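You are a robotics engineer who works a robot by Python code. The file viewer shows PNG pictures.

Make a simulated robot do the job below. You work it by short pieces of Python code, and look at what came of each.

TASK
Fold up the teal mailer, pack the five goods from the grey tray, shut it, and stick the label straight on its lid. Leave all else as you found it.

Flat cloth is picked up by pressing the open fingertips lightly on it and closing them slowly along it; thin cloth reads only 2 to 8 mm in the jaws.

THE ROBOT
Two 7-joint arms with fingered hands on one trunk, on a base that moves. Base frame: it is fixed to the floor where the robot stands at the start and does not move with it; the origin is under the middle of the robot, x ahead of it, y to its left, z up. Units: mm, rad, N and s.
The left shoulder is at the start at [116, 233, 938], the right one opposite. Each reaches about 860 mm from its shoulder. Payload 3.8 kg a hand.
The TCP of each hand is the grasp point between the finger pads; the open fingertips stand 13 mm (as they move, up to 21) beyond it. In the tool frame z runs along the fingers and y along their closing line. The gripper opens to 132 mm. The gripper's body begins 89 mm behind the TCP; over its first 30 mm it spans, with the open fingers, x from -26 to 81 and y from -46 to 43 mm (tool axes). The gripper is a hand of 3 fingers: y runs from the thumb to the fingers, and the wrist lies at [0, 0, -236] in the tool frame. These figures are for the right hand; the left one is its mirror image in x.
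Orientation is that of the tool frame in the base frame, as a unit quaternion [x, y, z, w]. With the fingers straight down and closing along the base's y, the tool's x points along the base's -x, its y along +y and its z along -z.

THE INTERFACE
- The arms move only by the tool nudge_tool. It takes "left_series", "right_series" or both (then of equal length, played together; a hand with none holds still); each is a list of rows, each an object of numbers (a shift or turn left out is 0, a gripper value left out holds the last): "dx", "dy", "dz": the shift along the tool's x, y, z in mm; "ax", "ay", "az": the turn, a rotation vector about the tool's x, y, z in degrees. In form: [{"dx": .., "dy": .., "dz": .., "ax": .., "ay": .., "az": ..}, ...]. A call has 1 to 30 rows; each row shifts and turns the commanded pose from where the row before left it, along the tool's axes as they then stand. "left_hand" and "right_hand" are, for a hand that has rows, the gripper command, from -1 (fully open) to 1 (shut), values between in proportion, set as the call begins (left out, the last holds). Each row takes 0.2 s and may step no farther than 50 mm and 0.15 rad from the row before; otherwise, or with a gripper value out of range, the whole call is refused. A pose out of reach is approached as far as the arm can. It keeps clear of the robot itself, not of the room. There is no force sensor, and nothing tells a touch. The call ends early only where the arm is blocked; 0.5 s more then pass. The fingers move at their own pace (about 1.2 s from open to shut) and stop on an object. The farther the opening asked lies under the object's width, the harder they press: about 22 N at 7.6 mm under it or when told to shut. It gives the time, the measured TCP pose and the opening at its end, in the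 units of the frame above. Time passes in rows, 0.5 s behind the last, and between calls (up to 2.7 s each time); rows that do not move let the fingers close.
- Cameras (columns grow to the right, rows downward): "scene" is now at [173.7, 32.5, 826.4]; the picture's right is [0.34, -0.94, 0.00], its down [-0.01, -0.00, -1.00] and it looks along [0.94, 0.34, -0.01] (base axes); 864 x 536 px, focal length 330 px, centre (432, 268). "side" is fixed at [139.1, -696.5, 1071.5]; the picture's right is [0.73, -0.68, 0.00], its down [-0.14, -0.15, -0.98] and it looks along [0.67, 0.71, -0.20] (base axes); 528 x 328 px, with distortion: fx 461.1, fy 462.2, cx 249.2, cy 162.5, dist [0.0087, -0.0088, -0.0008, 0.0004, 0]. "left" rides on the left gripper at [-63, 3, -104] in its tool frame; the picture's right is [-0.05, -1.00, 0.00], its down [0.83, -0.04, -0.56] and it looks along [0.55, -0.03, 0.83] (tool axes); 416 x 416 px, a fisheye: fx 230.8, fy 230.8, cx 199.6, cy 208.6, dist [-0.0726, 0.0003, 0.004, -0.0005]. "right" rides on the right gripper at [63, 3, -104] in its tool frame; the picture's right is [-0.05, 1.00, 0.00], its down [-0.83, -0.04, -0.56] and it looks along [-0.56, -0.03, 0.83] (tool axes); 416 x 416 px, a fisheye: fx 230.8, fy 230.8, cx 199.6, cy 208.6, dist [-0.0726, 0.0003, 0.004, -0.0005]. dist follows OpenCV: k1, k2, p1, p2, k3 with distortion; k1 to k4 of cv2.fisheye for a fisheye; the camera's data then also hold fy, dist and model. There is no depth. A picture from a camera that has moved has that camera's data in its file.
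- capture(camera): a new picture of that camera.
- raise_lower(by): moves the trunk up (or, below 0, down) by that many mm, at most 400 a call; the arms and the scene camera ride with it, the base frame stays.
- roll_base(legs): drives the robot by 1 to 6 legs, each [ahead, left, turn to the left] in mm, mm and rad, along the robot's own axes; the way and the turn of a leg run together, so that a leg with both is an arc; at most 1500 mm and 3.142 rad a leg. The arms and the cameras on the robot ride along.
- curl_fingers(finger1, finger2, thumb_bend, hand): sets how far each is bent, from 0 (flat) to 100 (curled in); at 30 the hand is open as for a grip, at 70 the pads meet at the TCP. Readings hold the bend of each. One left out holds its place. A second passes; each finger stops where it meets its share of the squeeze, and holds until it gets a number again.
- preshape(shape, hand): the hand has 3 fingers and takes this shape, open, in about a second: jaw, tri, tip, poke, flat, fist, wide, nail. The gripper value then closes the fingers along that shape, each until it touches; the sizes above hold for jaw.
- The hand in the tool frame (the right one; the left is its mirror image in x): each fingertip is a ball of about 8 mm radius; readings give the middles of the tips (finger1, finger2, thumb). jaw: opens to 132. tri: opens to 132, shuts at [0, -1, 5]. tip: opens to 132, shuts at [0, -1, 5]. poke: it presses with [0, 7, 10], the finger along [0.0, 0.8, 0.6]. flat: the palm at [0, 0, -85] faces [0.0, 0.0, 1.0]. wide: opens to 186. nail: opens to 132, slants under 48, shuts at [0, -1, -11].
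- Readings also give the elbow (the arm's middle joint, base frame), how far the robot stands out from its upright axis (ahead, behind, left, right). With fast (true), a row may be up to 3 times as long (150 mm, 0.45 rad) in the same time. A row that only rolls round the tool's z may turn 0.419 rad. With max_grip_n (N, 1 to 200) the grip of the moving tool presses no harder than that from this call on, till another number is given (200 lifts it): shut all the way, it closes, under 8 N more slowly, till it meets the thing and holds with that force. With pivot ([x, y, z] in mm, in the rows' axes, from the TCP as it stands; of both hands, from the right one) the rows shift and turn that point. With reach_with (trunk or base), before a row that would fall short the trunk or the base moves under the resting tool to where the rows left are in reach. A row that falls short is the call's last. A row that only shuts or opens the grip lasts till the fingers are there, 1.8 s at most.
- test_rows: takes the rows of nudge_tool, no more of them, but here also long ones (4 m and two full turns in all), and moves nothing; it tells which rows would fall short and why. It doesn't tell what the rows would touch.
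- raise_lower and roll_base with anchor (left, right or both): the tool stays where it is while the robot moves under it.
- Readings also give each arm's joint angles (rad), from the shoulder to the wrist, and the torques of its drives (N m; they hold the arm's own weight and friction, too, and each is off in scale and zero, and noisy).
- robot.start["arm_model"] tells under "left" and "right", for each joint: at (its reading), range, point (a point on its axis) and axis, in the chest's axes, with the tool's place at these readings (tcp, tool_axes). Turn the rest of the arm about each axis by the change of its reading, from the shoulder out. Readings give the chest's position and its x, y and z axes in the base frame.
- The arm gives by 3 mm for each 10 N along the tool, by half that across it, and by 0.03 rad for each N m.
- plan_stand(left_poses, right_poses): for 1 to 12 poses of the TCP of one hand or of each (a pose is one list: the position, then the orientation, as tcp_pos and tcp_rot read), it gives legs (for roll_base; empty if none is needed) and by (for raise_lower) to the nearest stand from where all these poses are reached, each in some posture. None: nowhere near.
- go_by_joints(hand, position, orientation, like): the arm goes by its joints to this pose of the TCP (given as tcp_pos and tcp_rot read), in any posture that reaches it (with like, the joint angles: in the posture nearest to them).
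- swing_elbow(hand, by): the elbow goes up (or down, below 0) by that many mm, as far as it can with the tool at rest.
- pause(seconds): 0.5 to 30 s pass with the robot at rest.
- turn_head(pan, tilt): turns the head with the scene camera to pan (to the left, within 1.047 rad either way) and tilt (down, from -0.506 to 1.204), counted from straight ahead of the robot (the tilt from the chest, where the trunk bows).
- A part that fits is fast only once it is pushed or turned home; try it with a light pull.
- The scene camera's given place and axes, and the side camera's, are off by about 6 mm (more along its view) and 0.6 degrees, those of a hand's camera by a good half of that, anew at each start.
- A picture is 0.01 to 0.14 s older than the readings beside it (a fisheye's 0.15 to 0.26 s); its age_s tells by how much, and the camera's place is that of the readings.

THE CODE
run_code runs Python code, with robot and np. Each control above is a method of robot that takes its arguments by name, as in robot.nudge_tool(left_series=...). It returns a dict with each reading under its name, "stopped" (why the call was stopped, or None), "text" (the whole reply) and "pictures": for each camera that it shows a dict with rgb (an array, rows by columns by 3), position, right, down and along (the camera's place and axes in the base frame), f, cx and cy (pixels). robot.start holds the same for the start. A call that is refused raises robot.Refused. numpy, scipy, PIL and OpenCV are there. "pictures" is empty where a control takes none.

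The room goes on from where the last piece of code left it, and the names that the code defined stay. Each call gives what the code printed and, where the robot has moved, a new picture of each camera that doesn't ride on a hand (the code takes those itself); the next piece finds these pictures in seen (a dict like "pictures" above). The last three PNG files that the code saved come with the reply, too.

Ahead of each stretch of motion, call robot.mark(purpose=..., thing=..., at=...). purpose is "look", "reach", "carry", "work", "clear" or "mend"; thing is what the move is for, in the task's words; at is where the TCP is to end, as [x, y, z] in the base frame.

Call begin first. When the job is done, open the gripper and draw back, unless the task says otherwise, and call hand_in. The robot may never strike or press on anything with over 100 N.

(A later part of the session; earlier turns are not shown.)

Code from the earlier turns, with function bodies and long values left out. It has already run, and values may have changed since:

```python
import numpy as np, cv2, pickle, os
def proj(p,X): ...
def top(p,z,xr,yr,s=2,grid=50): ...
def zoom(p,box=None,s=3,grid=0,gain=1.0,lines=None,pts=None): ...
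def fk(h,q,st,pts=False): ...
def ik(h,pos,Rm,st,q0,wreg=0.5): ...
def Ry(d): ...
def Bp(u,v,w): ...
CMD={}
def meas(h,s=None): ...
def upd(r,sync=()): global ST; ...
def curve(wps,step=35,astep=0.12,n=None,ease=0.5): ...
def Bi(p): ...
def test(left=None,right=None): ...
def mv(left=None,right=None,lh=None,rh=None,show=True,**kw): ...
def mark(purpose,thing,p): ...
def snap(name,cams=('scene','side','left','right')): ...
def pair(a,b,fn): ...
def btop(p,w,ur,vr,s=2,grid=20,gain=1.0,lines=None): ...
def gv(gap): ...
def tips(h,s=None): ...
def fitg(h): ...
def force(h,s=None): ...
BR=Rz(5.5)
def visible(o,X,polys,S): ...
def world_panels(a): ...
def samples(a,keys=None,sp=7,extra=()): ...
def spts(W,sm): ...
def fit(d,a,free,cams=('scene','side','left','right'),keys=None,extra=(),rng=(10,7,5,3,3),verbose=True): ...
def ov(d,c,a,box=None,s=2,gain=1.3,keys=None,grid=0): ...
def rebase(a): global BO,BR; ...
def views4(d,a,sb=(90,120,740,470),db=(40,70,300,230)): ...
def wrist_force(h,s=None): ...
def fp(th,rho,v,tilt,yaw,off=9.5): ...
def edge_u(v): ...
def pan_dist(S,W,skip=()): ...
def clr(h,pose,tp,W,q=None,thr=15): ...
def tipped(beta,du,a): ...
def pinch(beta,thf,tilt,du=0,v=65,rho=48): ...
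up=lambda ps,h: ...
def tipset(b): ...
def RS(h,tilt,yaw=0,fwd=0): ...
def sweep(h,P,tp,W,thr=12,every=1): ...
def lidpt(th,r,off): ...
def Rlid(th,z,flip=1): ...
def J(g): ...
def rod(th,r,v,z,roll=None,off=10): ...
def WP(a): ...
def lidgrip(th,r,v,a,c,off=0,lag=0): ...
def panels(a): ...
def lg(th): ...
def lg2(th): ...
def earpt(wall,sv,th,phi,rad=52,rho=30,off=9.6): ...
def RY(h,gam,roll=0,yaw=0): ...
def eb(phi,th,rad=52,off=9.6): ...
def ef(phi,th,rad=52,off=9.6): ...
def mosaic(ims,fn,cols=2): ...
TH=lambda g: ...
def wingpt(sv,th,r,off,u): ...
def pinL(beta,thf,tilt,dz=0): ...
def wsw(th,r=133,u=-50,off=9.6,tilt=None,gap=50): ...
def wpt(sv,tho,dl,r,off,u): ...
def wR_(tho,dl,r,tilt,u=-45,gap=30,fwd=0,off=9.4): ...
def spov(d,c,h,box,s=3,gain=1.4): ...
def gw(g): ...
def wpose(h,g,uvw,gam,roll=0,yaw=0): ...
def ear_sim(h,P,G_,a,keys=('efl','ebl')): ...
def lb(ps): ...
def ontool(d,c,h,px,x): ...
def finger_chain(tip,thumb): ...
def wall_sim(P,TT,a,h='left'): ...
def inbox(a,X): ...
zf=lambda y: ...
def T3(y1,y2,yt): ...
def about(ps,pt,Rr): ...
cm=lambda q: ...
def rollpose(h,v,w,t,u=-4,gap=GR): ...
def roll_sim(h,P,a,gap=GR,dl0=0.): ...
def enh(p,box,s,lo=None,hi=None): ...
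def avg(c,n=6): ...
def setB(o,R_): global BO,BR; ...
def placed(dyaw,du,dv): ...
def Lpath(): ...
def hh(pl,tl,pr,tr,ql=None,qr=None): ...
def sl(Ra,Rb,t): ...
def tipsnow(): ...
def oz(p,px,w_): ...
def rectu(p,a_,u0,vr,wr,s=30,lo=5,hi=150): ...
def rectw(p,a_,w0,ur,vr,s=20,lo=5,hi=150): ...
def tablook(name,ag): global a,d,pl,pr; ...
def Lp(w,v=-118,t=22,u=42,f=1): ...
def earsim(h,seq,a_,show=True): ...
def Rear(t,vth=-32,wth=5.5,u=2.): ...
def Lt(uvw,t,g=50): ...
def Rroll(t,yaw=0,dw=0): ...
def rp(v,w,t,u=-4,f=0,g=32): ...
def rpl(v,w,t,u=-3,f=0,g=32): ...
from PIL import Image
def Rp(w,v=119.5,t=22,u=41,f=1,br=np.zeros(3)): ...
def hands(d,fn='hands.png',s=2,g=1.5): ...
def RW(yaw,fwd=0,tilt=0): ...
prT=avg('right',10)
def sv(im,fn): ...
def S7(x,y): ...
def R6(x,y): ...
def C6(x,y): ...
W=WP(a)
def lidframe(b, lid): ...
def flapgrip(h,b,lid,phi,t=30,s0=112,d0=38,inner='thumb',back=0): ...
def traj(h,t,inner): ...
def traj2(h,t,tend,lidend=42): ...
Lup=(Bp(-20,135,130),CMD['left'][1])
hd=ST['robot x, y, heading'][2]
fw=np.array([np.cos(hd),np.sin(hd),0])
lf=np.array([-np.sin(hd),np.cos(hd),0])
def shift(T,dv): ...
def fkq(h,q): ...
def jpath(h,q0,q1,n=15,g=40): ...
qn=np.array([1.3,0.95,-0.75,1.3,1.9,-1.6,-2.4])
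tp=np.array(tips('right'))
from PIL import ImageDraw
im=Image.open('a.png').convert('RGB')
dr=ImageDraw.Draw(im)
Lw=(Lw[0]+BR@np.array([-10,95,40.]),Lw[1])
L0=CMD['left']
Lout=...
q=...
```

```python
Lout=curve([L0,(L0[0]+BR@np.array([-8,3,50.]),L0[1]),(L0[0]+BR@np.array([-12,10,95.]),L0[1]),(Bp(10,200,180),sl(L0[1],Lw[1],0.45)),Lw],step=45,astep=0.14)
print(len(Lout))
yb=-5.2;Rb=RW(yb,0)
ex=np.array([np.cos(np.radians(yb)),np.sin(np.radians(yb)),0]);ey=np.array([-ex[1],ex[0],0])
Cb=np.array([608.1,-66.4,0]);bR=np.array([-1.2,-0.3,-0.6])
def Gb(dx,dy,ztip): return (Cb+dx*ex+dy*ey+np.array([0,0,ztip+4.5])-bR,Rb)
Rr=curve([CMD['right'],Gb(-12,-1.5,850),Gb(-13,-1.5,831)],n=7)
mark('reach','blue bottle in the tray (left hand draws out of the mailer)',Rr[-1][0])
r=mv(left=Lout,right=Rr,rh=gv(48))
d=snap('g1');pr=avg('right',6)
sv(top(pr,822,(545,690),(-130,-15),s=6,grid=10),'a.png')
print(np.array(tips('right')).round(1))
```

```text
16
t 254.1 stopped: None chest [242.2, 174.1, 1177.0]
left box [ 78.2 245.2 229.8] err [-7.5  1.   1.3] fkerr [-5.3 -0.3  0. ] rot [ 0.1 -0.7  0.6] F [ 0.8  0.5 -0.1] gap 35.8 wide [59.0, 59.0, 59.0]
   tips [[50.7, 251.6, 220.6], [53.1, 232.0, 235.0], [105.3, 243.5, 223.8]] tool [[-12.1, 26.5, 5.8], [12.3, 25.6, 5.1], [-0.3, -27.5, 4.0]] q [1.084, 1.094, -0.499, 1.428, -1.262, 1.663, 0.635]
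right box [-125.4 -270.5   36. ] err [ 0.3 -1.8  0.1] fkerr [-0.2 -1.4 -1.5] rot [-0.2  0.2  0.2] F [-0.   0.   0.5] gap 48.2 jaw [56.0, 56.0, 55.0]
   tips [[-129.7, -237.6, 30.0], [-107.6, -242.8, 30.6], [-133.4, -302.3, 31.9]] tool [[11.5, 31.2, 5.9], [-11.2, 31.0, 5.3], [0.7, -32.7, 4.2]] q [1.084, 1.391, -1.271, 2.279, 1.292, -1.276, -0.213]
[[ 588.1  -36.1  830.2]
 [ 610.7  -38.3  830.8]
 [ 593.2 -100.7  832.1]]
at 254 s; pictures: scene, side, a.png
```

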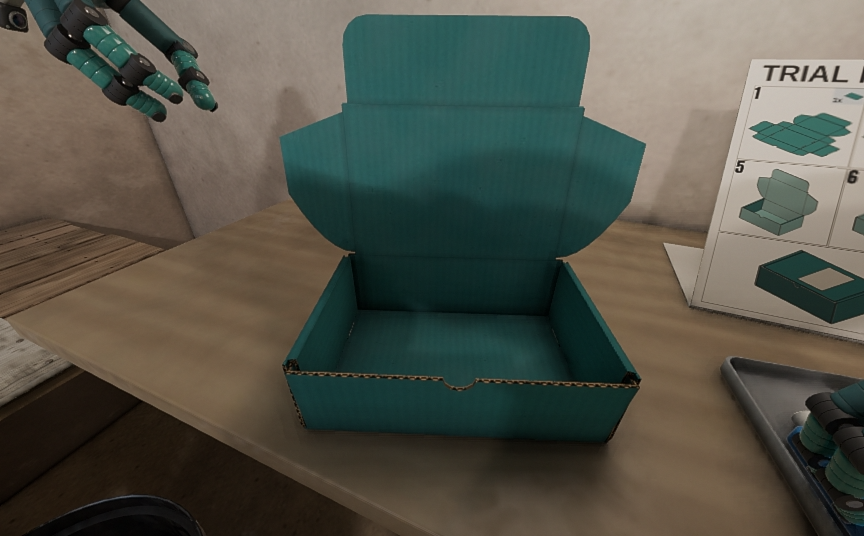

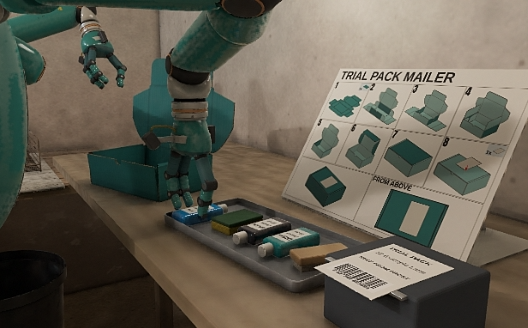

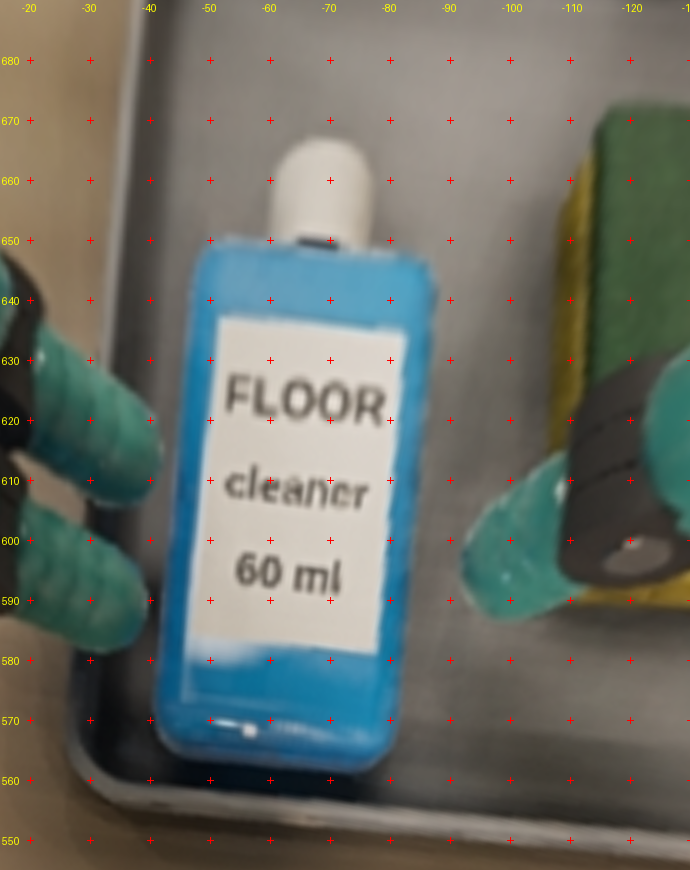

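```python
Rr=[Gb(-13,-2.5,827),Gb(-13,-5,824),Gb(-13,-7.5,821.5),Gb(-13,-8,819)]
r=mv(right=Rr,show=False)
print(force('right'))
r=mv(right=[Rr[-1]],rh=1,max_grip_n=16)
d=snap('g2');pr=avg('right',6)
sv(top(pr,824.5,(545,690),(-130,-15),s=6,grid=10),'a.png')
print(np.array(tips('right')).round(1),meas('right')[0])
```

```text
[ 0.2 -0.6  0.9]
t 256.4 stopped: None chest [242.4, 174.1, 1177.0]
left box [ 78.  244.8 229.9] err [-7.7  0.5  1.4] fkerr [-5.4 -0.9  0.3] rot [ 0.1 -0.7  0.6] F [ 0.3  0.  -0.3] gap 35.8 wide [59.0, 59.0, 59.0]
   tips [[50.4, 251.1, 220.7], [52.9, 231.5, 235.1], [105.0, 243.0, 223.9]] tool [[-12.1, 26.5, 5.8], [12.3, 25.6, 5.1], [-0.3, -27.5, 4.0]] q [1.084, 1.094, -0.499, 1.429, -1.26, 1.662, 0.637]
right box [-127.  -275.1   23. ] err [ 0.2 -0.1 -0.9] fkerr [ 0.6 -0.5 -1.3] rot [-0.2  0.2  0.2] F [-0.2 -0.1  0.4] gap 38.4 jaw [59.0, 58.0, 59.0]
   tips [[-132.7, -246.1, 18.7], [-109.2, -252.2, 18.0], [-133.5, -301.0, 19.5]] tool [[12.0, 27.1, 4.2], [-12.3, 26.4, 4.9], [0.5, -26.6, 3.6]] q [1.058, 1.391, -1.283, 2.264, 1.262, -1.251, -0.225]
[[586.2 -45.  818.9]
 [610.4 -47.8 818.2]
 [593.  -99.5 819.7]] [595.8 -73.  823.2]
at 256 s; pictures: scene, side, a.png
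```

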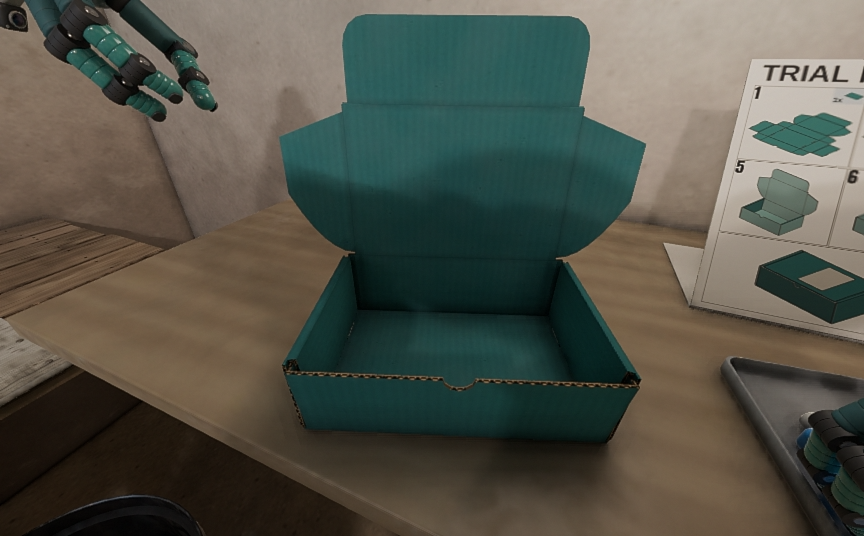

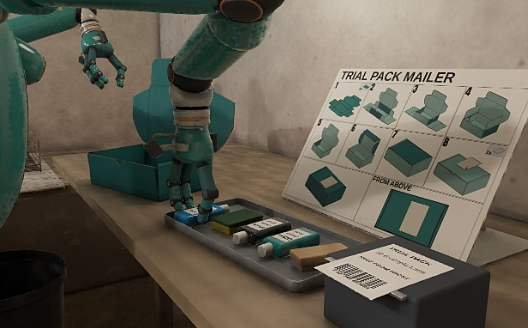

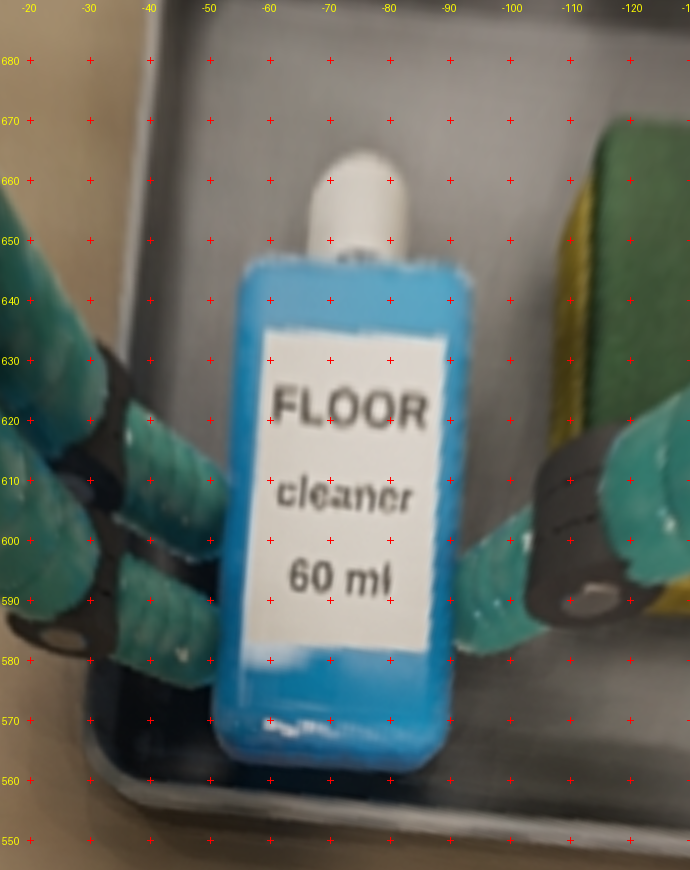

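```python
BY=np.degrees(np.arctan2(BR[1,0],BR[0,0]));print(BY)
def item_pts(P,lo,hi,n=4):
    g=np.array([[x,y,z] for x in np.linspace(lo[0],hi[0],n) for y in np.linspace(lo[1],hi[1],n) for z in (lo[2],hi[2])])
    return np.c_[P[0]+g@P[1].T,np.full(len(g),0.1)]
def check(path,g,lo=None,hi=None,thr=12,q=None):
    q=np.array(ST['right_joint angles']) if q is None else q
    for P in path:
        q,e=ik('right',*P,ST,q,0.5)
        it={k:round(float(v[0]),1) for k,v in pan_dist(item_pts(P,lo,hi,6),W).items() if v[0]<thr} if lo is not None else ''
        c={k:(float(v[0]),v[1]) for k,v in clr('right',P,J(g),W,q,thr).items()}
        print(Bi(P[0]).round(0),c,it,'L',hh(meas('left'),J(36),P,J(g),ST['left_joint angles'],q)[0],q,round(float(e),1))
    return q
P0=CMD['right']
wps=[P0,(P0[0]+[2,0,35],P0[1]),(Bp(-85,-215,118),RW(-22,2)),(Bp(-15,-80,135),RW(-62,2)),(Bp(2,5,105),RW(BY-90,0)),(Bp(3,10,48),RW(BY-90,0))]
Rr=curve(wps,step=42,astep=0.13);print(len(Rr))
q=check(Rr+[(Bp(3,10,23),RW(BY-90))],40,(-72,-20,-2),(34,20,21))
```

```text
7.868404568201923
16
[-126. -275.   45.] {'tray': (8.1, 'f1.14')} {'tray': 0.5} L 480.8 [ 1.09  1.43 -1.26  2.29  1.32 -1.27 -0.23] 0.0
[-124. -274.   66.] {} {} L 479.1 [ 1.13  1.45 -1.23  2.31  1.38 -1.3  -0.21] 0.0
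[-113. -259.   90.] {} {} L 457.4 [ 1.19  1.42 -1.2   2.31  1.43 -1.36 -0.09] 0.0
[ -96. -232.  111.] {} {} L 421.8 [ 1.27  1.33 -1.17  2.28  1.47 -1.43  0.07] 0.0
[ -80. -207.  120.] {} {} L 391.6 [ 1.32  1.24 -1.17  2.23  1.48 -1.48  0.23] 0.0
[ -66. -184.  125.] {} {} L 366.0 [ 1.36  1.15 -1.17  2.18  1.48 -1.51  0.38] 0.0
[ -51. -161.  129.] {} {} L 341.7 [ 1.39  1.07 -1.18  2.11  1.49 -1.54  0.53] 0.0
[ -38. -138.  132.] {} {} L 314.0 [ 1.43  0.98 -1.18  2.04  1.49 -1.56  0.67] 0.0
[ -26. -113.  134.] {} {} L 280.7 [ 1.46  0.9  -1.19  1.97  1.48 -1.57  0.81] 0.0
[-17. -87. 135.] {} {} L 248.1 [ 1.48  0.82 -1.19  1.9   1.48 -1.59  0.95] 0.0
[-10. -57. 133.] {} {} L 212.7 [ 1.51  0.72 -1.2   1.82  1.47 -1.59  1.08] 0.0
[ -3. -23. 124.] {} {} L 174.9 [ 1.53  0.62 -1.22  1.71  1.46 -1.59  1.2 ] 0.0
[  1.  -0. 112.] {} {} L 149.6 [ 1.53  0.54 -1.23  1.63  1.44 -1.58  1.29] 0.0
[ 2.  7. 97.] {} {} L 143.8 [ 1.51  0.51 -1.24  1.6   1.42 -1.56  1.33] 0.0
[ 3.  9. 72.] {} {} L 147.5 [ 1.48  0.49 -1.27  1.57  1.38 -1.53  1.33] 0.0
[ 3. 10. 48.] {} {} L 155.8 [ 1.45  0.47 -1.3   1.54  1.35 -1.49  1.31] 0.0
[ 3. 10. 23.] {'base': (7.1, 'f1.14'), 'table': (9.7, 'f1.14')} {'base': -0.5} L 167.9 [ 1.41  0.45 -1.32  1.51  1.32 -1.45  1.3 ] 0.0
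at 256 s; pictures: none, as the robot has not moved
```

```python
mark('carry','blue bottle into the mailer',Bp(3,10,23))
r=mv(right=Rr)
d=snap('g3');pr=avg('right',6)
pair(btop(pr,3,(-90,90),(-125,125),s=4,grid=10,gain=1.8),zoom(pr,None,2,gain=1.5),'a.png')
```

```text
t 260.1 stopped: None chest [242.5, 174.0, 1176.9]
left box [ 78.7 243.9 229.7] err [-6.9 -0.4  1.2] fkerr [-5.4 -0.6  1.1] rot [ 0.1 -0.7  0.6] F [ 0.2  0.3 -0. ] gap 35.8 wide [59.0, 59.0, 59.0]
   tips [[51.2, 250.2, 220.5], [53.7, 230.6, 234.9], [105.8, 242.1, 223.7]] tool [[-12.1, 26.5, 5.8], [12.3, 25.6, 5.1], [-0.3, -27.5, 4.0]] q [1.084, 1.096, -0.497, 1.431, -1.26, 1.662, 0.639]
right box [ 2.3 10.1 47.2] err [-0.7  0.1 -0.8] fkerr [-0.2  0.1 -1.7] rot [0.3 0.1 0.2] F [-0.3 -0.2 -0.6] gap 38.1 jaw [59.0, 58.0, 59.0]
   tips [[29.4, 22.2, 43.0], [28.7, -2.1, 42.2], [-24.3, 10.6, 43.7]] tool [[12.0, 27.1, 4.2], [-12.3, 26.4, 4.9], [0.5, -26.6, 3.6]] q [1.435, 0.466, -1.285, 1.545, 1.339, -1.497, 1.309]
at 260 s; pictures: scene, side, a.png
```

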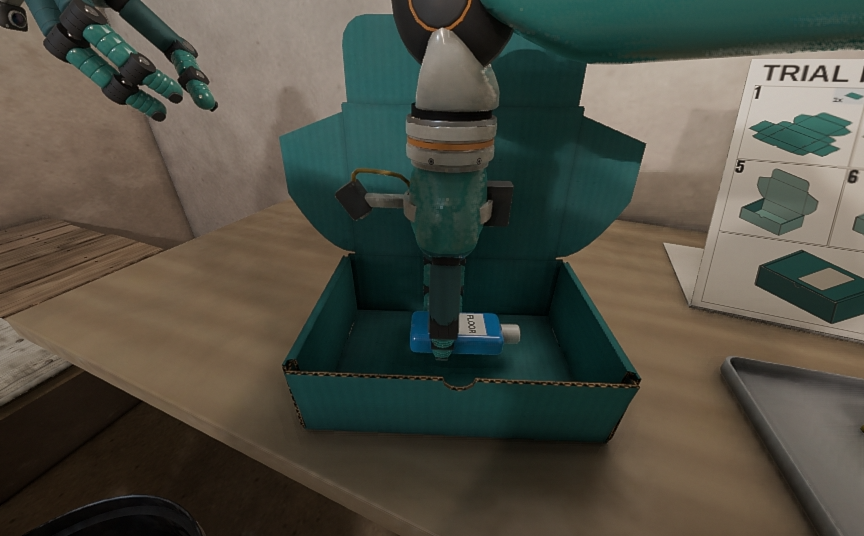

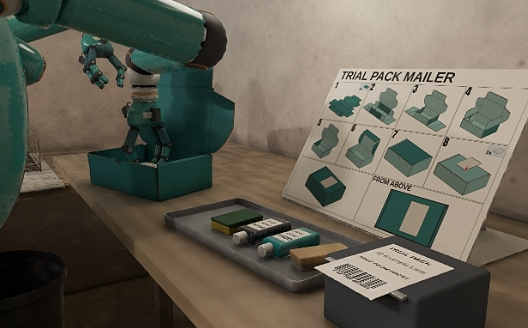

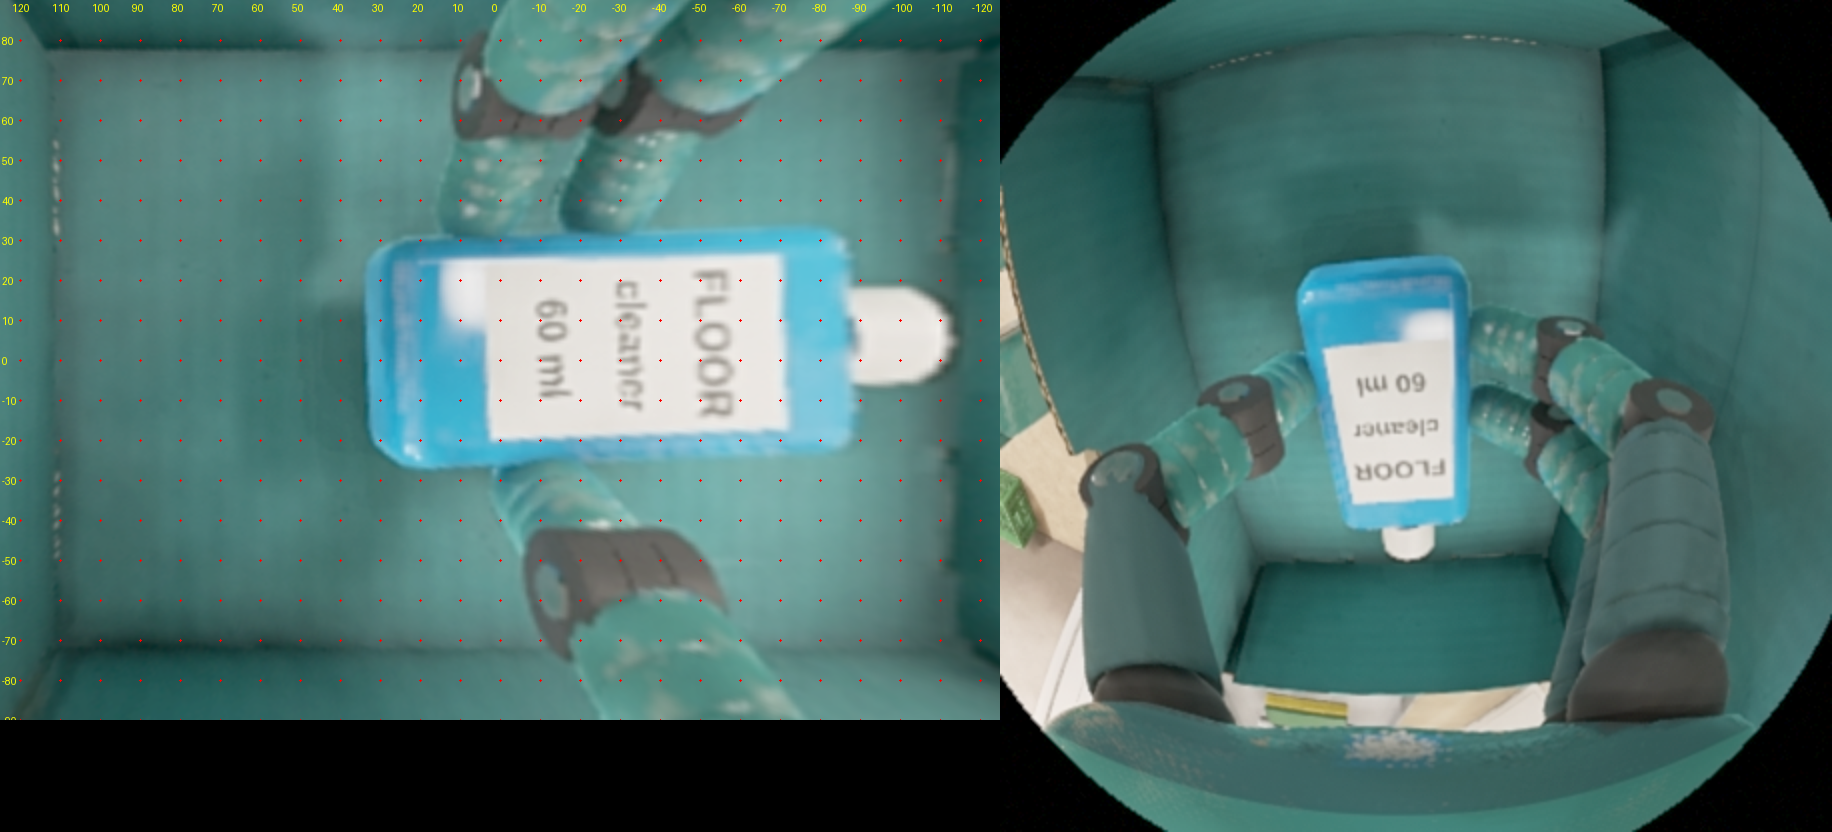

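```python
prBox=pr
Pp=(Bp(4,10,22.8),RW(BY-91.3))
Rr=curve([CMD['right'],Pp],n=3)
r=mv(right=Rr,show=False);print(force('right'),Bi(meas('right')[0]).round(1))
mark('clear','blue bottle',Bp(4,10,70))
r=mv(right=[Pp],rh=gv(50),show=False)
Pg=(np.array([628,-204,885.]),RW(-92.2))
Rr=curve([Pp,(Bp(3,8,70),Pp[1]),(Bp(-8,-30,118),RW(BY-92)),(Bp(-55,-190,128),RW(-88)),Pg],step=46,astep=0.13)
print(len(Rr),[Bi(P[0]).round(0).tolist() for P in Rr])
r=mv(right=Rr[:3],show=False)
mark('reach','dark bottle in the tray',Pg[0])
r=mv(right=Rr[3:],rh=gv(116))
d=snap('g4');pr=avg('right',6)
sv(top(pr,822,(530,720),(-380,-100),s=5,grid=10),'a.png')
```

```text
[-0.5 -0.3  1.1] [ 4.3 10.9 23.8]
14 [[4.0, 10.0, 46.0], [3.0, 8.0, 73.0], [-2.0, -10.0, 105.0], [-11.0, -40.0, 120.0], [-22.0, -77.0, 124.0], [-35.0, -121.0, 126.0], [-49.0, -168.0, 128.0], [-61.0, -211.0, 128.0], [-72.0, -253.0, 124.0], [-83.0, -293.0, 117.0], [-93.0, -329.0, 109.0], [-101.0, -362.0, 100.0], [-108.0, -389.0, 92.0], [-113.0, -409.0, 85.0]]
t 265.6 stopped: None chest [240.7, 175.1, 1178.6]
left box [ 78.5 243.8 229.9] err [-7.1 -0.5  1.4] fkerr [-7.   0.7  1.7] rot [ 0.  -0.6  0.5] F [ 0.2  0.1 -0.1] gap 35.8 wide [59.0, 59.0, 59.0]
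   tips [[51.0, 250.1, 220.7], [53.4, 230.6, 235.2], [105.6, 242.0, 223.9]] tool [[-12.1, 26.5, 5.8], [12.3, 25.6, 5.1], [-0.3, -27.5, 4.0]] q [1.082, 1.094, -0.499, 1.429, -1.26, 1.662, 0.637]
right box [-114.7 -410.6   84.6] err [-1.6 -1.3 -0.2] fkerr [-2.   0.3  1.2] rot [0.3 0.  0.3] F [-0.1  0.3  0.7] gap 116.9 jaw [34.0, 35.0, 35.0]
   tips [[-46.6, -410.1, 78.7], [-52.1, -433.6, 78.8], [-180.4, -399.2, 81.5]] tool [[12.1, 67.0, 5.9], [-12.0, 65.6, 5.7], [0.0, -66.7, 3.2]] q [0.951, 1.747, -1.107, 2.098, 1.588, -1.169, 0.752]
at 266 s; pictures: scene, side, a.png
```

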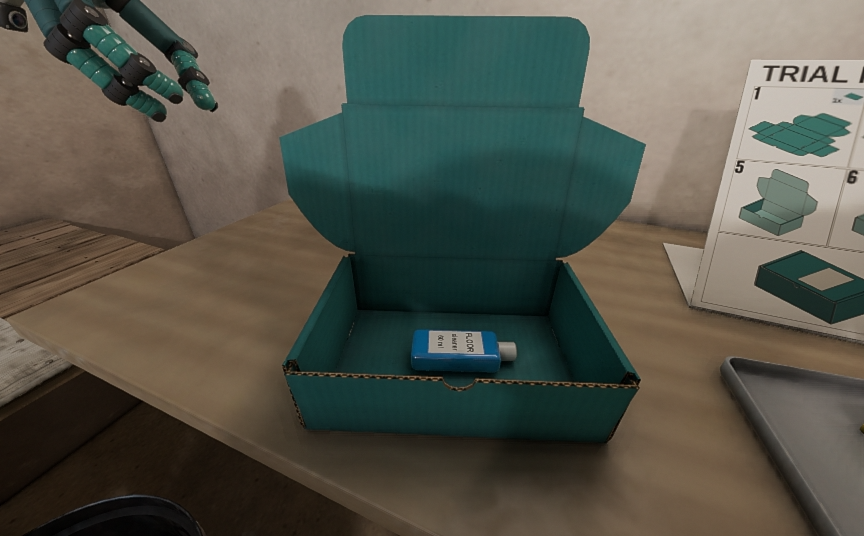

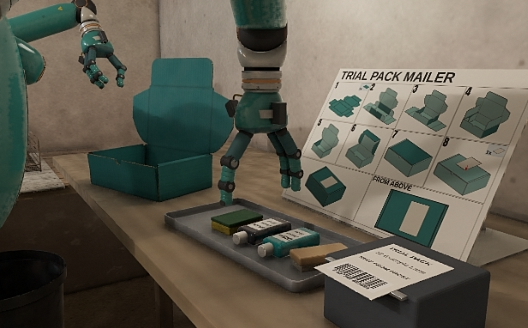

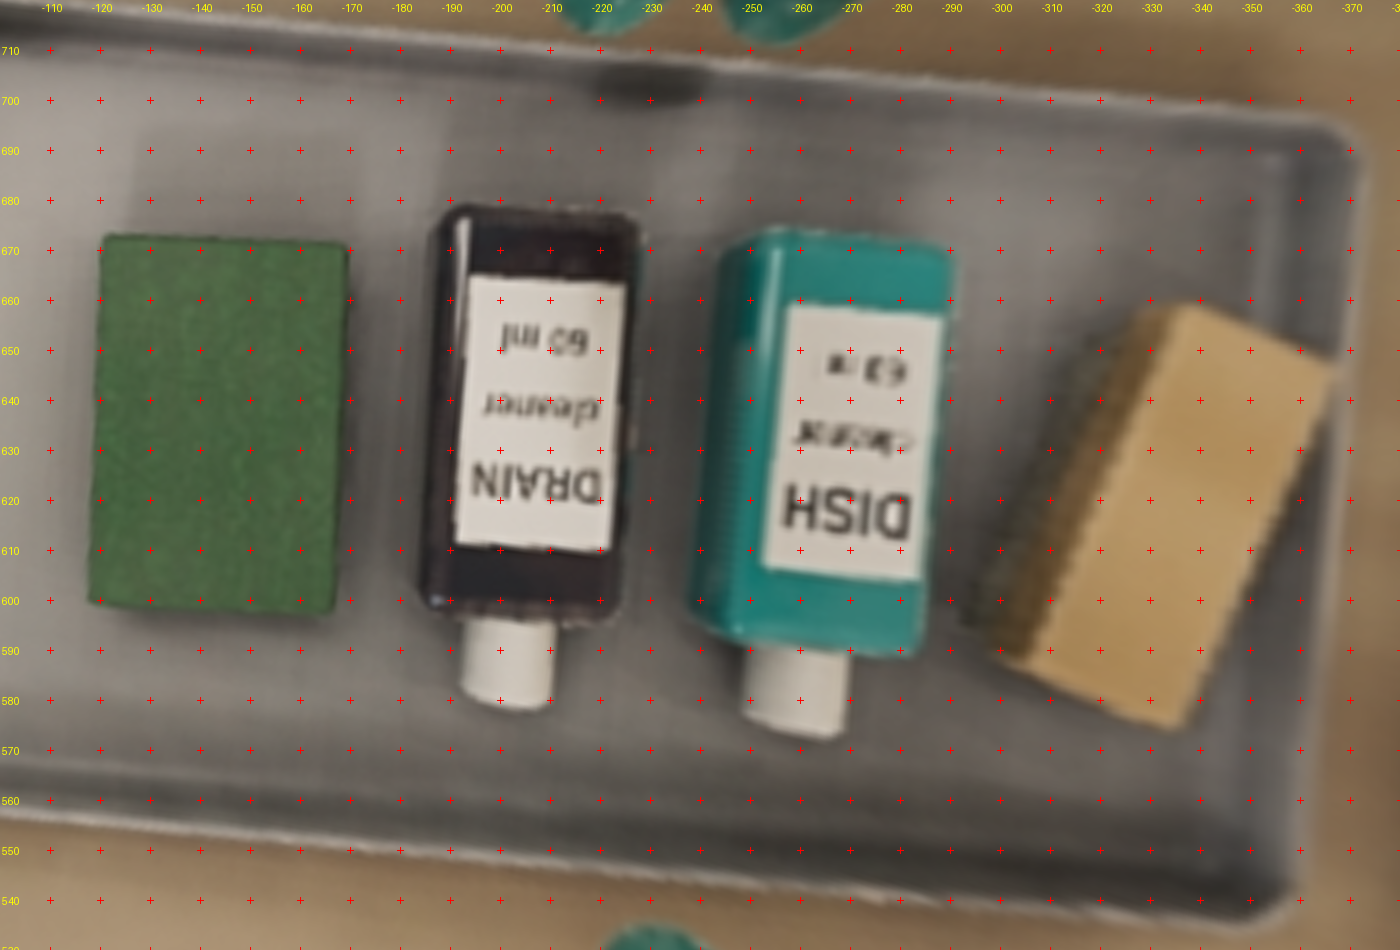

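```python
def RE(yaw,dl=10): return RW(yaw)@Ry(-dl)
G2=(np.array([627.3,-205.0,818.5])-np.array([-1,-0.8,-0.4]),RE(-92.8))
Rr=curve([CMD['right'],(G2[0]+[0,2,30],G2[1]),G2],n=6)
mark('reach','dark bottle in the tray',G2[0])
r=mv(right=Rr,rh=gv(111),show=False);print(force('right'),np.array(tips('right')).round(1))
r=mv(right=[G2],rh=1,max_grip_n=14)
d=snap('g5');pr=avg('right',6)
sv(top(pr,824.5,(550,710),(-260,-150),s=5,grid=10),'a.png')
print(np.array(tips('right')).round(1),meas('right')[0])
P0=CMD['right']
wps=[P0,(P0[0]+[0,1,40],P0[1]),(Bp(-80,-270,122),RE(-62)),(Bp(0,-100,135),RE(-18)),(Bp(40,-16,105),RE(BY-1)),(Bp(47,-9,48),RE(BY))]
Rr=curve(wps,step=46,astep=0.135);print(len(Rr))
q=check(Rr+[(Bp(48,-9,19),RE(BY))],104,(-20,-50,-5),(20,50,16))
```

```text
[-0.5  0.5  2.9] [[ 690.3 -197.5  811. ]
 [ 688.8 -220.9  816. ]
 [ 562.5 -202.3  815.3]]
t 268.3 stopped: None chest [242.1, 174.7, 1177.6]
left box [ 78.6 243.9 229.6] err [-7.  -0.4  1.1] fkerr [-6.1  0.3  0.9] rot [ 0.  -0.6  0.5] F [ 0.3 -0.1 -0.5] gap 35.8 wide [59.0, 59.0, 59.0]
   tips [[51.1, 250.2, 220.4], [53.5, 230.7, 234.9], [105.7, 242.1, 223.6]] tool [[-12.1, 26.5, 5.8], [12.3, 25.6, 5.1], [-0.3, -27.5, 4.0]] q [1.084, 1.096, -0.497, 1.431, -1.26, 1.663, 0.639]
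right box [-114.5 -410.    18.5] err [-1.7 -0.5 -0.2] fkerr [-0.7  0.1  1.1] rot [ 0.3  0.  -0.1] F [1.4 0.4 1.3] gap 97.0 jaw [42.0, 40.0, 39.0]
   tips [[-58.0, -410.0, 12.5], [-60.8, -433.0, 16.1], [-175.6, -399.5, 14.8]] tool [[11.5, 55.5, 4.0], [-11.9, 57.0, 4.4], [-0.4, -62.0, 3.9]] q [0.946, 1.552, -1.216, 2.073, 1.285, -1.264, 0.984]
[[ 682.7 -197.1  812.7]
 [ 683.  -220.3  816.3]
 [ 564.7 -202.8  815. ]] [ 626.7 -204.9  818.7]
19
[-113. -409.   42.] {'tray': (3.9, 'f1.14')} {'tray': 0.0} L 561.0 [ 0.98  1.59 -1.19  2.1   1.33 -1.3   0.97] 0.0
[-113. -408.   63.] {} {} L 556.7 [ 1.01  1.62 -1.17  2.13  1.36 -1.33  0.95] 0.0
[-110. -397.   79.] {} {} L 544.4 [ 1.04  1.62 -1.16  2.17  1.38 -1.36  0.89] 0.0
[-105. -372.   94.] {} {} L 519.6 [ 1.09  1.59 -1.14  2.21  1.39 -1.42  0.86] 0.0
[ -97. -337.  107.] {} {} L 485.5 [ 1.15  1.51 -1.13  2.24  1.39 -1.49  0.86] 0.0
[ -87. -297.  117.] {} {} L 448.8 [ 1.22  1.4  -1.13  2.26  1.4  -1.56  0.85] 0.0
[ -78. -263.  123.] {} {} L 419.3 [ 1.27  1.3  -1.14  2.25  1.39 -1.6   0.81] 0.0
[ -67. -232.  127.] {} {} L 394.0 [ 1.32  1.21 -1.15  2.23  1.38 -1.63  0.75] 0.0
[ -53. -202.  130.] {} {} L 369.3 [ 1.36  1.11 -1.16  2.18  1.37 -1.64  0.66] 0.0
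[ -38. -173.  132.] {} {} L 338.4 [ 1.4   1.02 -1.18  2.12  1.36 -1.65  0.56] 0.0
[ -23. -144.  134.] {} {} L 306.0 [ 1.44  0.94 -1.19  2.06  1.35 -1.64  0.45] 0.0
[  -8. -117.  135.] {} {} L 276.2 [ 1.47  0.87 -1.2   1.98  1.34 -1.63  0.33] 0.0
[  4. -90. 135.] {} {} L 249.0 [ 1.5   0.8  -1.22  1.91  1.34 -1.61  0.21] 0.0
[ 17. -63. 130.] {} {} L 222.3 [ 1.52  0.72 -1.23  1.83  1.32 -1.58  0.09] 0.0
[ 28. -38. 122.] {} {} L 201.2 [ 1.53  0.65 -1.25  1.75  1.31 -1.55 -0.03] 0.0
[ 36. -21. 112.] {} {} L 187.9 [ 1.53  0.6  -1.27  1.69  1.29 -1.52 -0.14] 0.0
[ 42. -14.  99.] {} {} L 185.6 [ 1.52  0.58 -1.28  1.65  1.28 -1.48 -0.22] 0.0
[ 45. -10.  73.] {} {} L 190.7 [ 1.49  0.55 -1.31  1.61  1.24 -1.44 -0.23] 0.0
[47. -9. 48.] {'b': (11.4, 'f2.14')} {'b': 9.1} L 190.2 [ 1.46  0.52 -1.34  1.57  1.21 -1.4  -0.25] 0.0
[48. -9. 19.] {'base': (1.1, 'f1.14'), 'b': (7.4, 'f2.14'), 'table': (3.7, 'f1.14')} {'base': -1.3, 'b': 5.0} L 186.3 [ 1.42  0.5  -1.37  1.53  1.17 -1.36 -0.26] 0.0
at 268 s; pictures: scene, side, a.png
```

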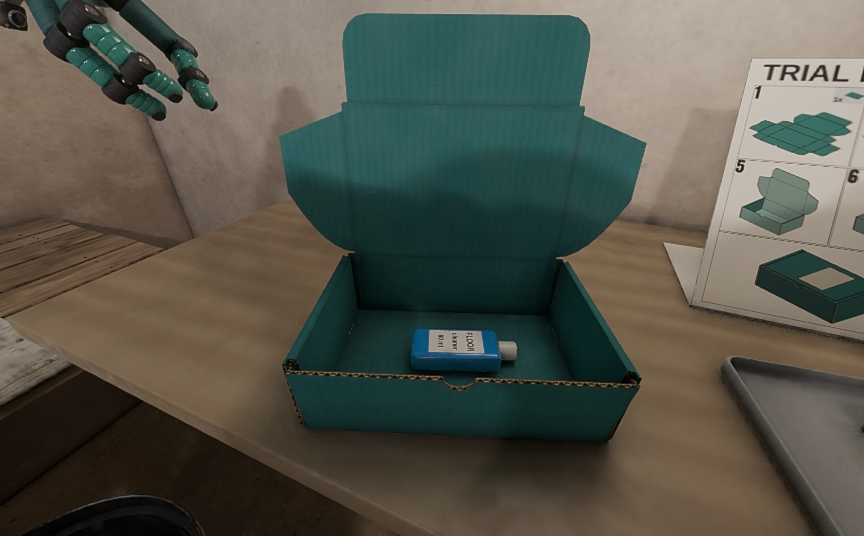

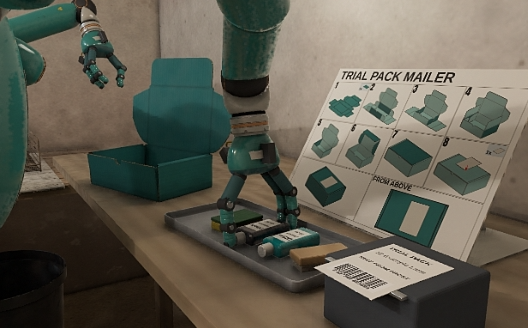

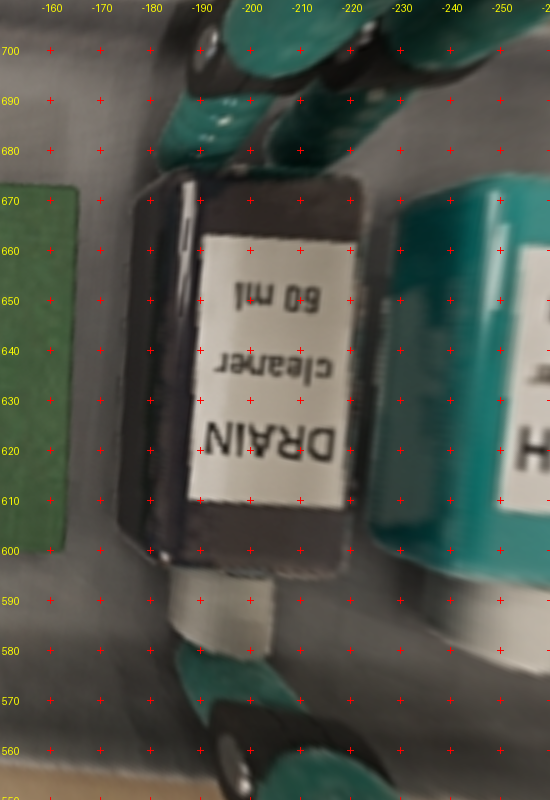

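```python
Pp=(Bp(48.5,-7,18.6),RE(BY))
wps=[P0,(P0[0]+[0,1,40],P0[1]),(Bp(-80,-270,122),RE(-62)),(Bp(0,-100,135),RE(-18)),(Bp(40,-14,105),RE(BY-1)),(Bp(48,-7,50),RE(BY)),Pp]
Rr=curve(wps,step=46,astep=0.135);print(len(Rr),[Bi(P[0]).round(0).tolist() for P in Rr[-5:]])
Rr=Rr[:-1]+[(Bp(48.5,-7,24),RE(BY)),Pp]
mark('carry','dark bottle into the mailer',Pp[0])
r=mv(right=Rr)
d=snap('g6');pr=avg('right',6)
pair(btop(pr,24.5,(-90,90),(-125,125),s=4,grid=10,gain=1.8),zoom(pr,None,2,gain=1.5),'a.png')
```

```text
20 [[36.0, -20.0, 113.0], [42.0, -12.0, 98.0], [47.0, -8.0, 66.0], [48.0, -7.0, 39.0], [48.0, -7.0, 19.0]]
t 272.8 stopped: None chest [241.6, 174.4, 1177.8]
left box [ 79.7 243.5 229.7] err [-6.  -0.8  1.2] fkerr [-6.4  0.1  1.9] rot [ 0.  -0.8  0.5] F [0.2 0.7 0.9] gap 35.8 wide [59.0, 59.0, 59.0]
   tips [[52.2, 249.9, 220.5], [54.6, 230.3, 234.9], [106.8, 241.7, 223.8]] tool [[-12.1, 26.5, 5.8], [12.3, 25.6, 5.1], [-0.3, -27.5, 4.0]] q [1.084, 1.096, -0.497, 1.431, -1.26, 1.663, 0.639]
right box [48.5 -4.8 19. ] err [0.  2.2 0.4] fkerr [-0.5  1.9  0.3] rot [ 0.1 -0.   0.1] F [-0.3 -0.1  2.3] gap 93.6 jaw [42.0, 42.0, 41.0]
   tips [[37.7, 49.2, 12.2], [61.8, 48.9, 15.1], [48.9, -64.0, 15.8]] tool [[11.8, 54.0, 4.9], [-12.5, 53.7, 6.3], [0.2, -59.2, 3.1]] q [1.408, 0.485, -1.347, 1.517, 1.155, -1.372, -0.269]
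at 273 s; pictures: scene, side, a.png
```

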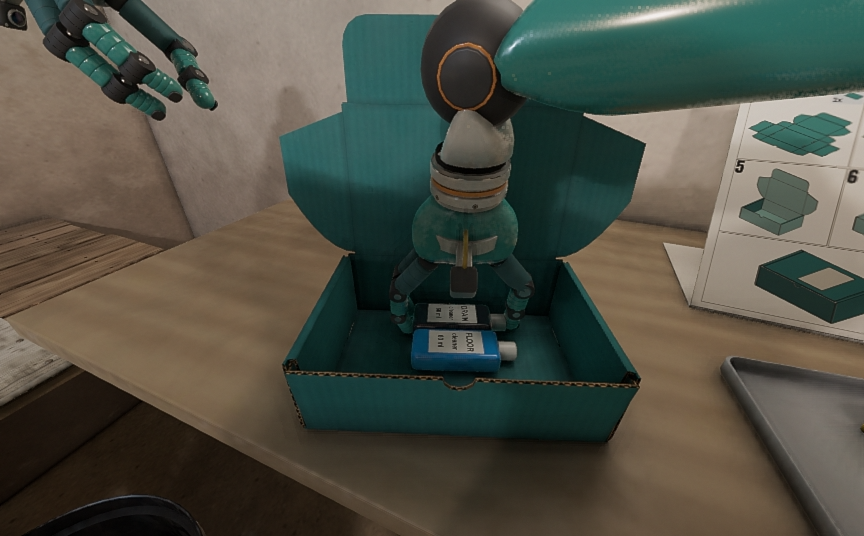

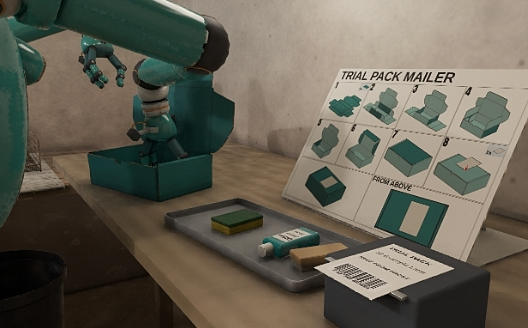

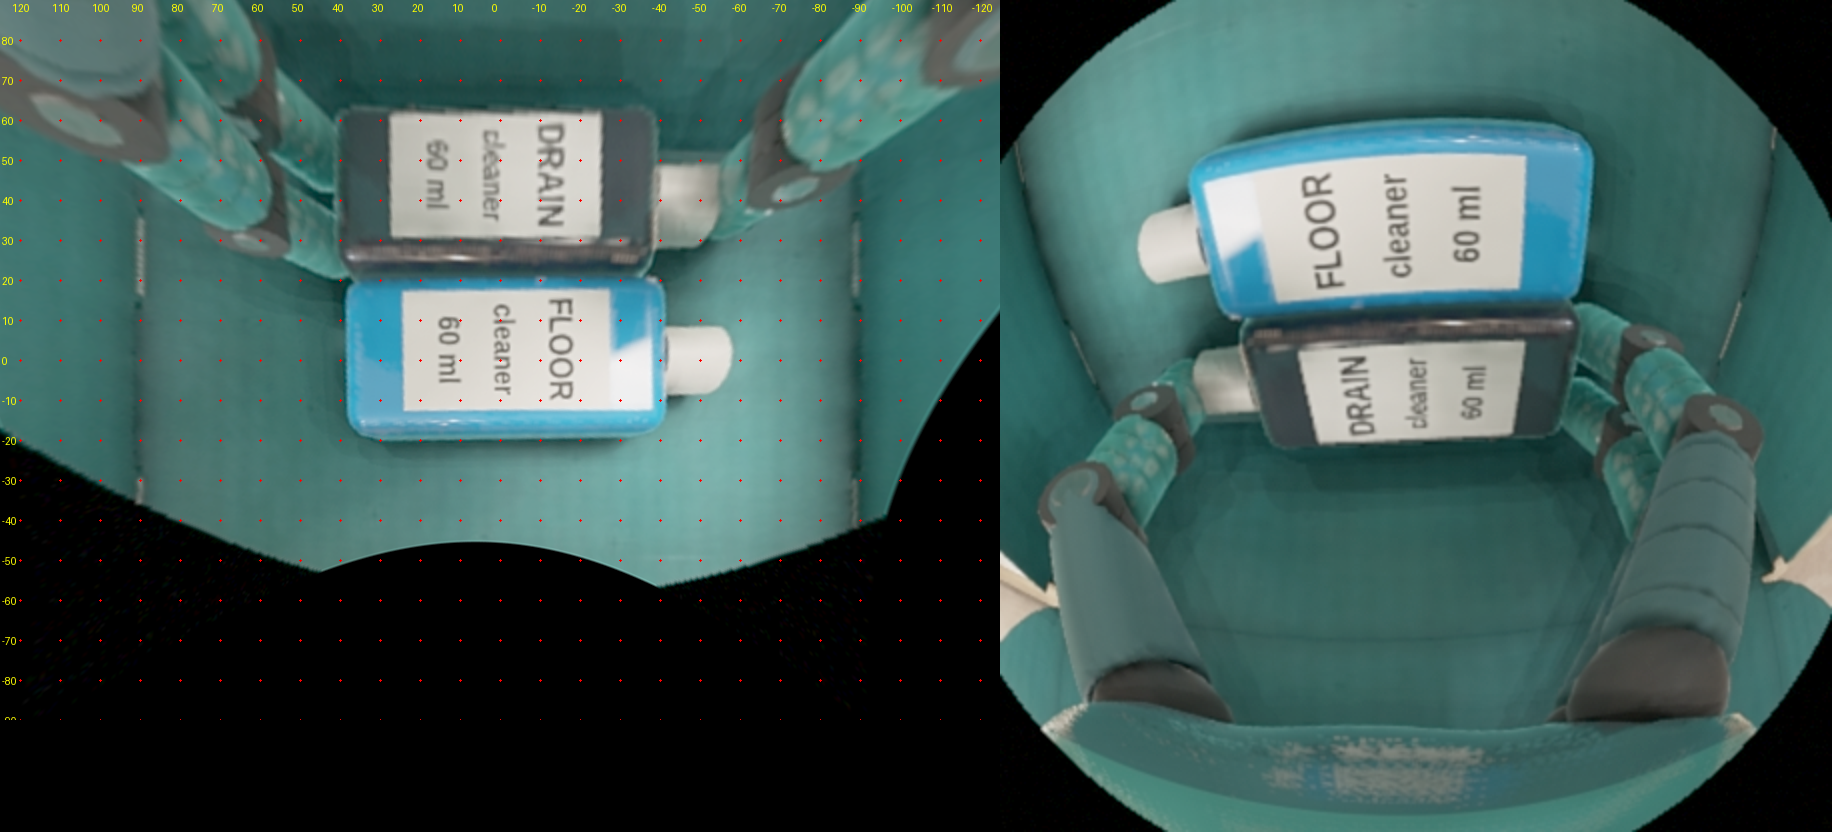

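```python
G3=(np.array([621.8,-266.3,818.5])-np.array([-1,-0.3,0]),RE(-95))
Pg=(G3[0]+[0,3,35],G3[1])
Rr=[Pp]+curve([Pp,(Bp(44,-8,75),Pp[1]),(Bp(25,-35,118),RE(BY-8)),(Bp(-40,-200,135),RE(-40)),(Bp(-115,-420,95),RE(-88)),Pg],step=48,astep=0.14)
q=check(Rr[:7],111)
print(len(Rr))
mark('reach','teal bottle in the tray',G3[0])
r=mv(right=Rr,rh=gv(111))
d=snap('g7');pr=avg('right',6)
sv(top(pr,824.5,(540,710),(-380,-200),s=5,grid=10),'a.png')
```

```text
[48. -7. 19.] {'base': (0.7, 'f1.14'), 'b': (6.8, 'f2.14'), 'table': (3.3, 'f1.14')}  L 184.1 [ 1.41  0.49 -1.35  1.52  1.15 -1.37 -0.27] 0.0
[48. -7. 41.] {'b': (10.0, 'f2.14')}  L 186.9 [ 1.44  0.51 -1.33  1.55  1.18 -1.41 -0.26] 0.0
[45. -8. 67.] {}  L 189.4 [ 1.47  0.53 -1.3   1.59  1.22 -1.45 -0.25] 0.0
[ 38. -15.  97.] {}  L 187.7 [ 1.5   0.57 -1.27  1.66  1.26 -1.51 -0.17] 0.0
[ 24. -37. 118.] {}  L 201.2 [ 1.51  0.65 -1.24  1.76  1.29 -1.56 -0.05] 0.0
[ 13. -60. 124.] {}  L 222.4 [ 1.49  0.71 -1.22  1.84  1.3  -1.59  0.07] 0.0
[  1. -87. 128.] {}  L 247.8 [ 1.47  0.78 -1.2   1.92  1.31 -1.62  0.19] 0.0
20
t 278.1 stopped: None chest [241.8, 174.6, 1177.9]
left box [ 79.9 243.5 229.2] err [-5.8 -0.8  0.7] fkerr [-6.   0.7  1.3] rot [ 0.  -0.6  0.5] F [ 0.2 -0.1 -0.4] gap 35.8 wide [59.0, 59.0, 59.0]
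   tips [[52.4, 249.9, 220.0], [54.8, 230.3, 234.5], [107.0, 241.7, 223.2]] tool [[-12.1, 26.5, 5.8], [12.3, 25.6, 5.1], [-0.3, -27.5, 4.0]] q [1.084, 1.096, -0.499, 1.429, -1.26, 1.663, 0.639]
right box [-127.9 -467.2   51.2] err [-1.5 -0.2 -2.1] fkerr [-2.5 -0.  -1.7] rot [-0.2  0.3  0.2] F [-0.1  0.7  0.2] gap 112.0 jaw [36.0, 37.0, 36.0]
   tips [[-62.8, -471.2, 43.5], [-69.2, -493.8, 46.7], [-191.8, -453.8, 47.6]] tool [[11.6, 64.4, 5.5], [-12.0, 63.1, 6.5], [-0.2, -65.3, 3.9]] q [0.885, 1.719, -1.15, 2.047, 1.393, -1.216, 0.829]
at 278 s; pictures: scene, side, a.png
```

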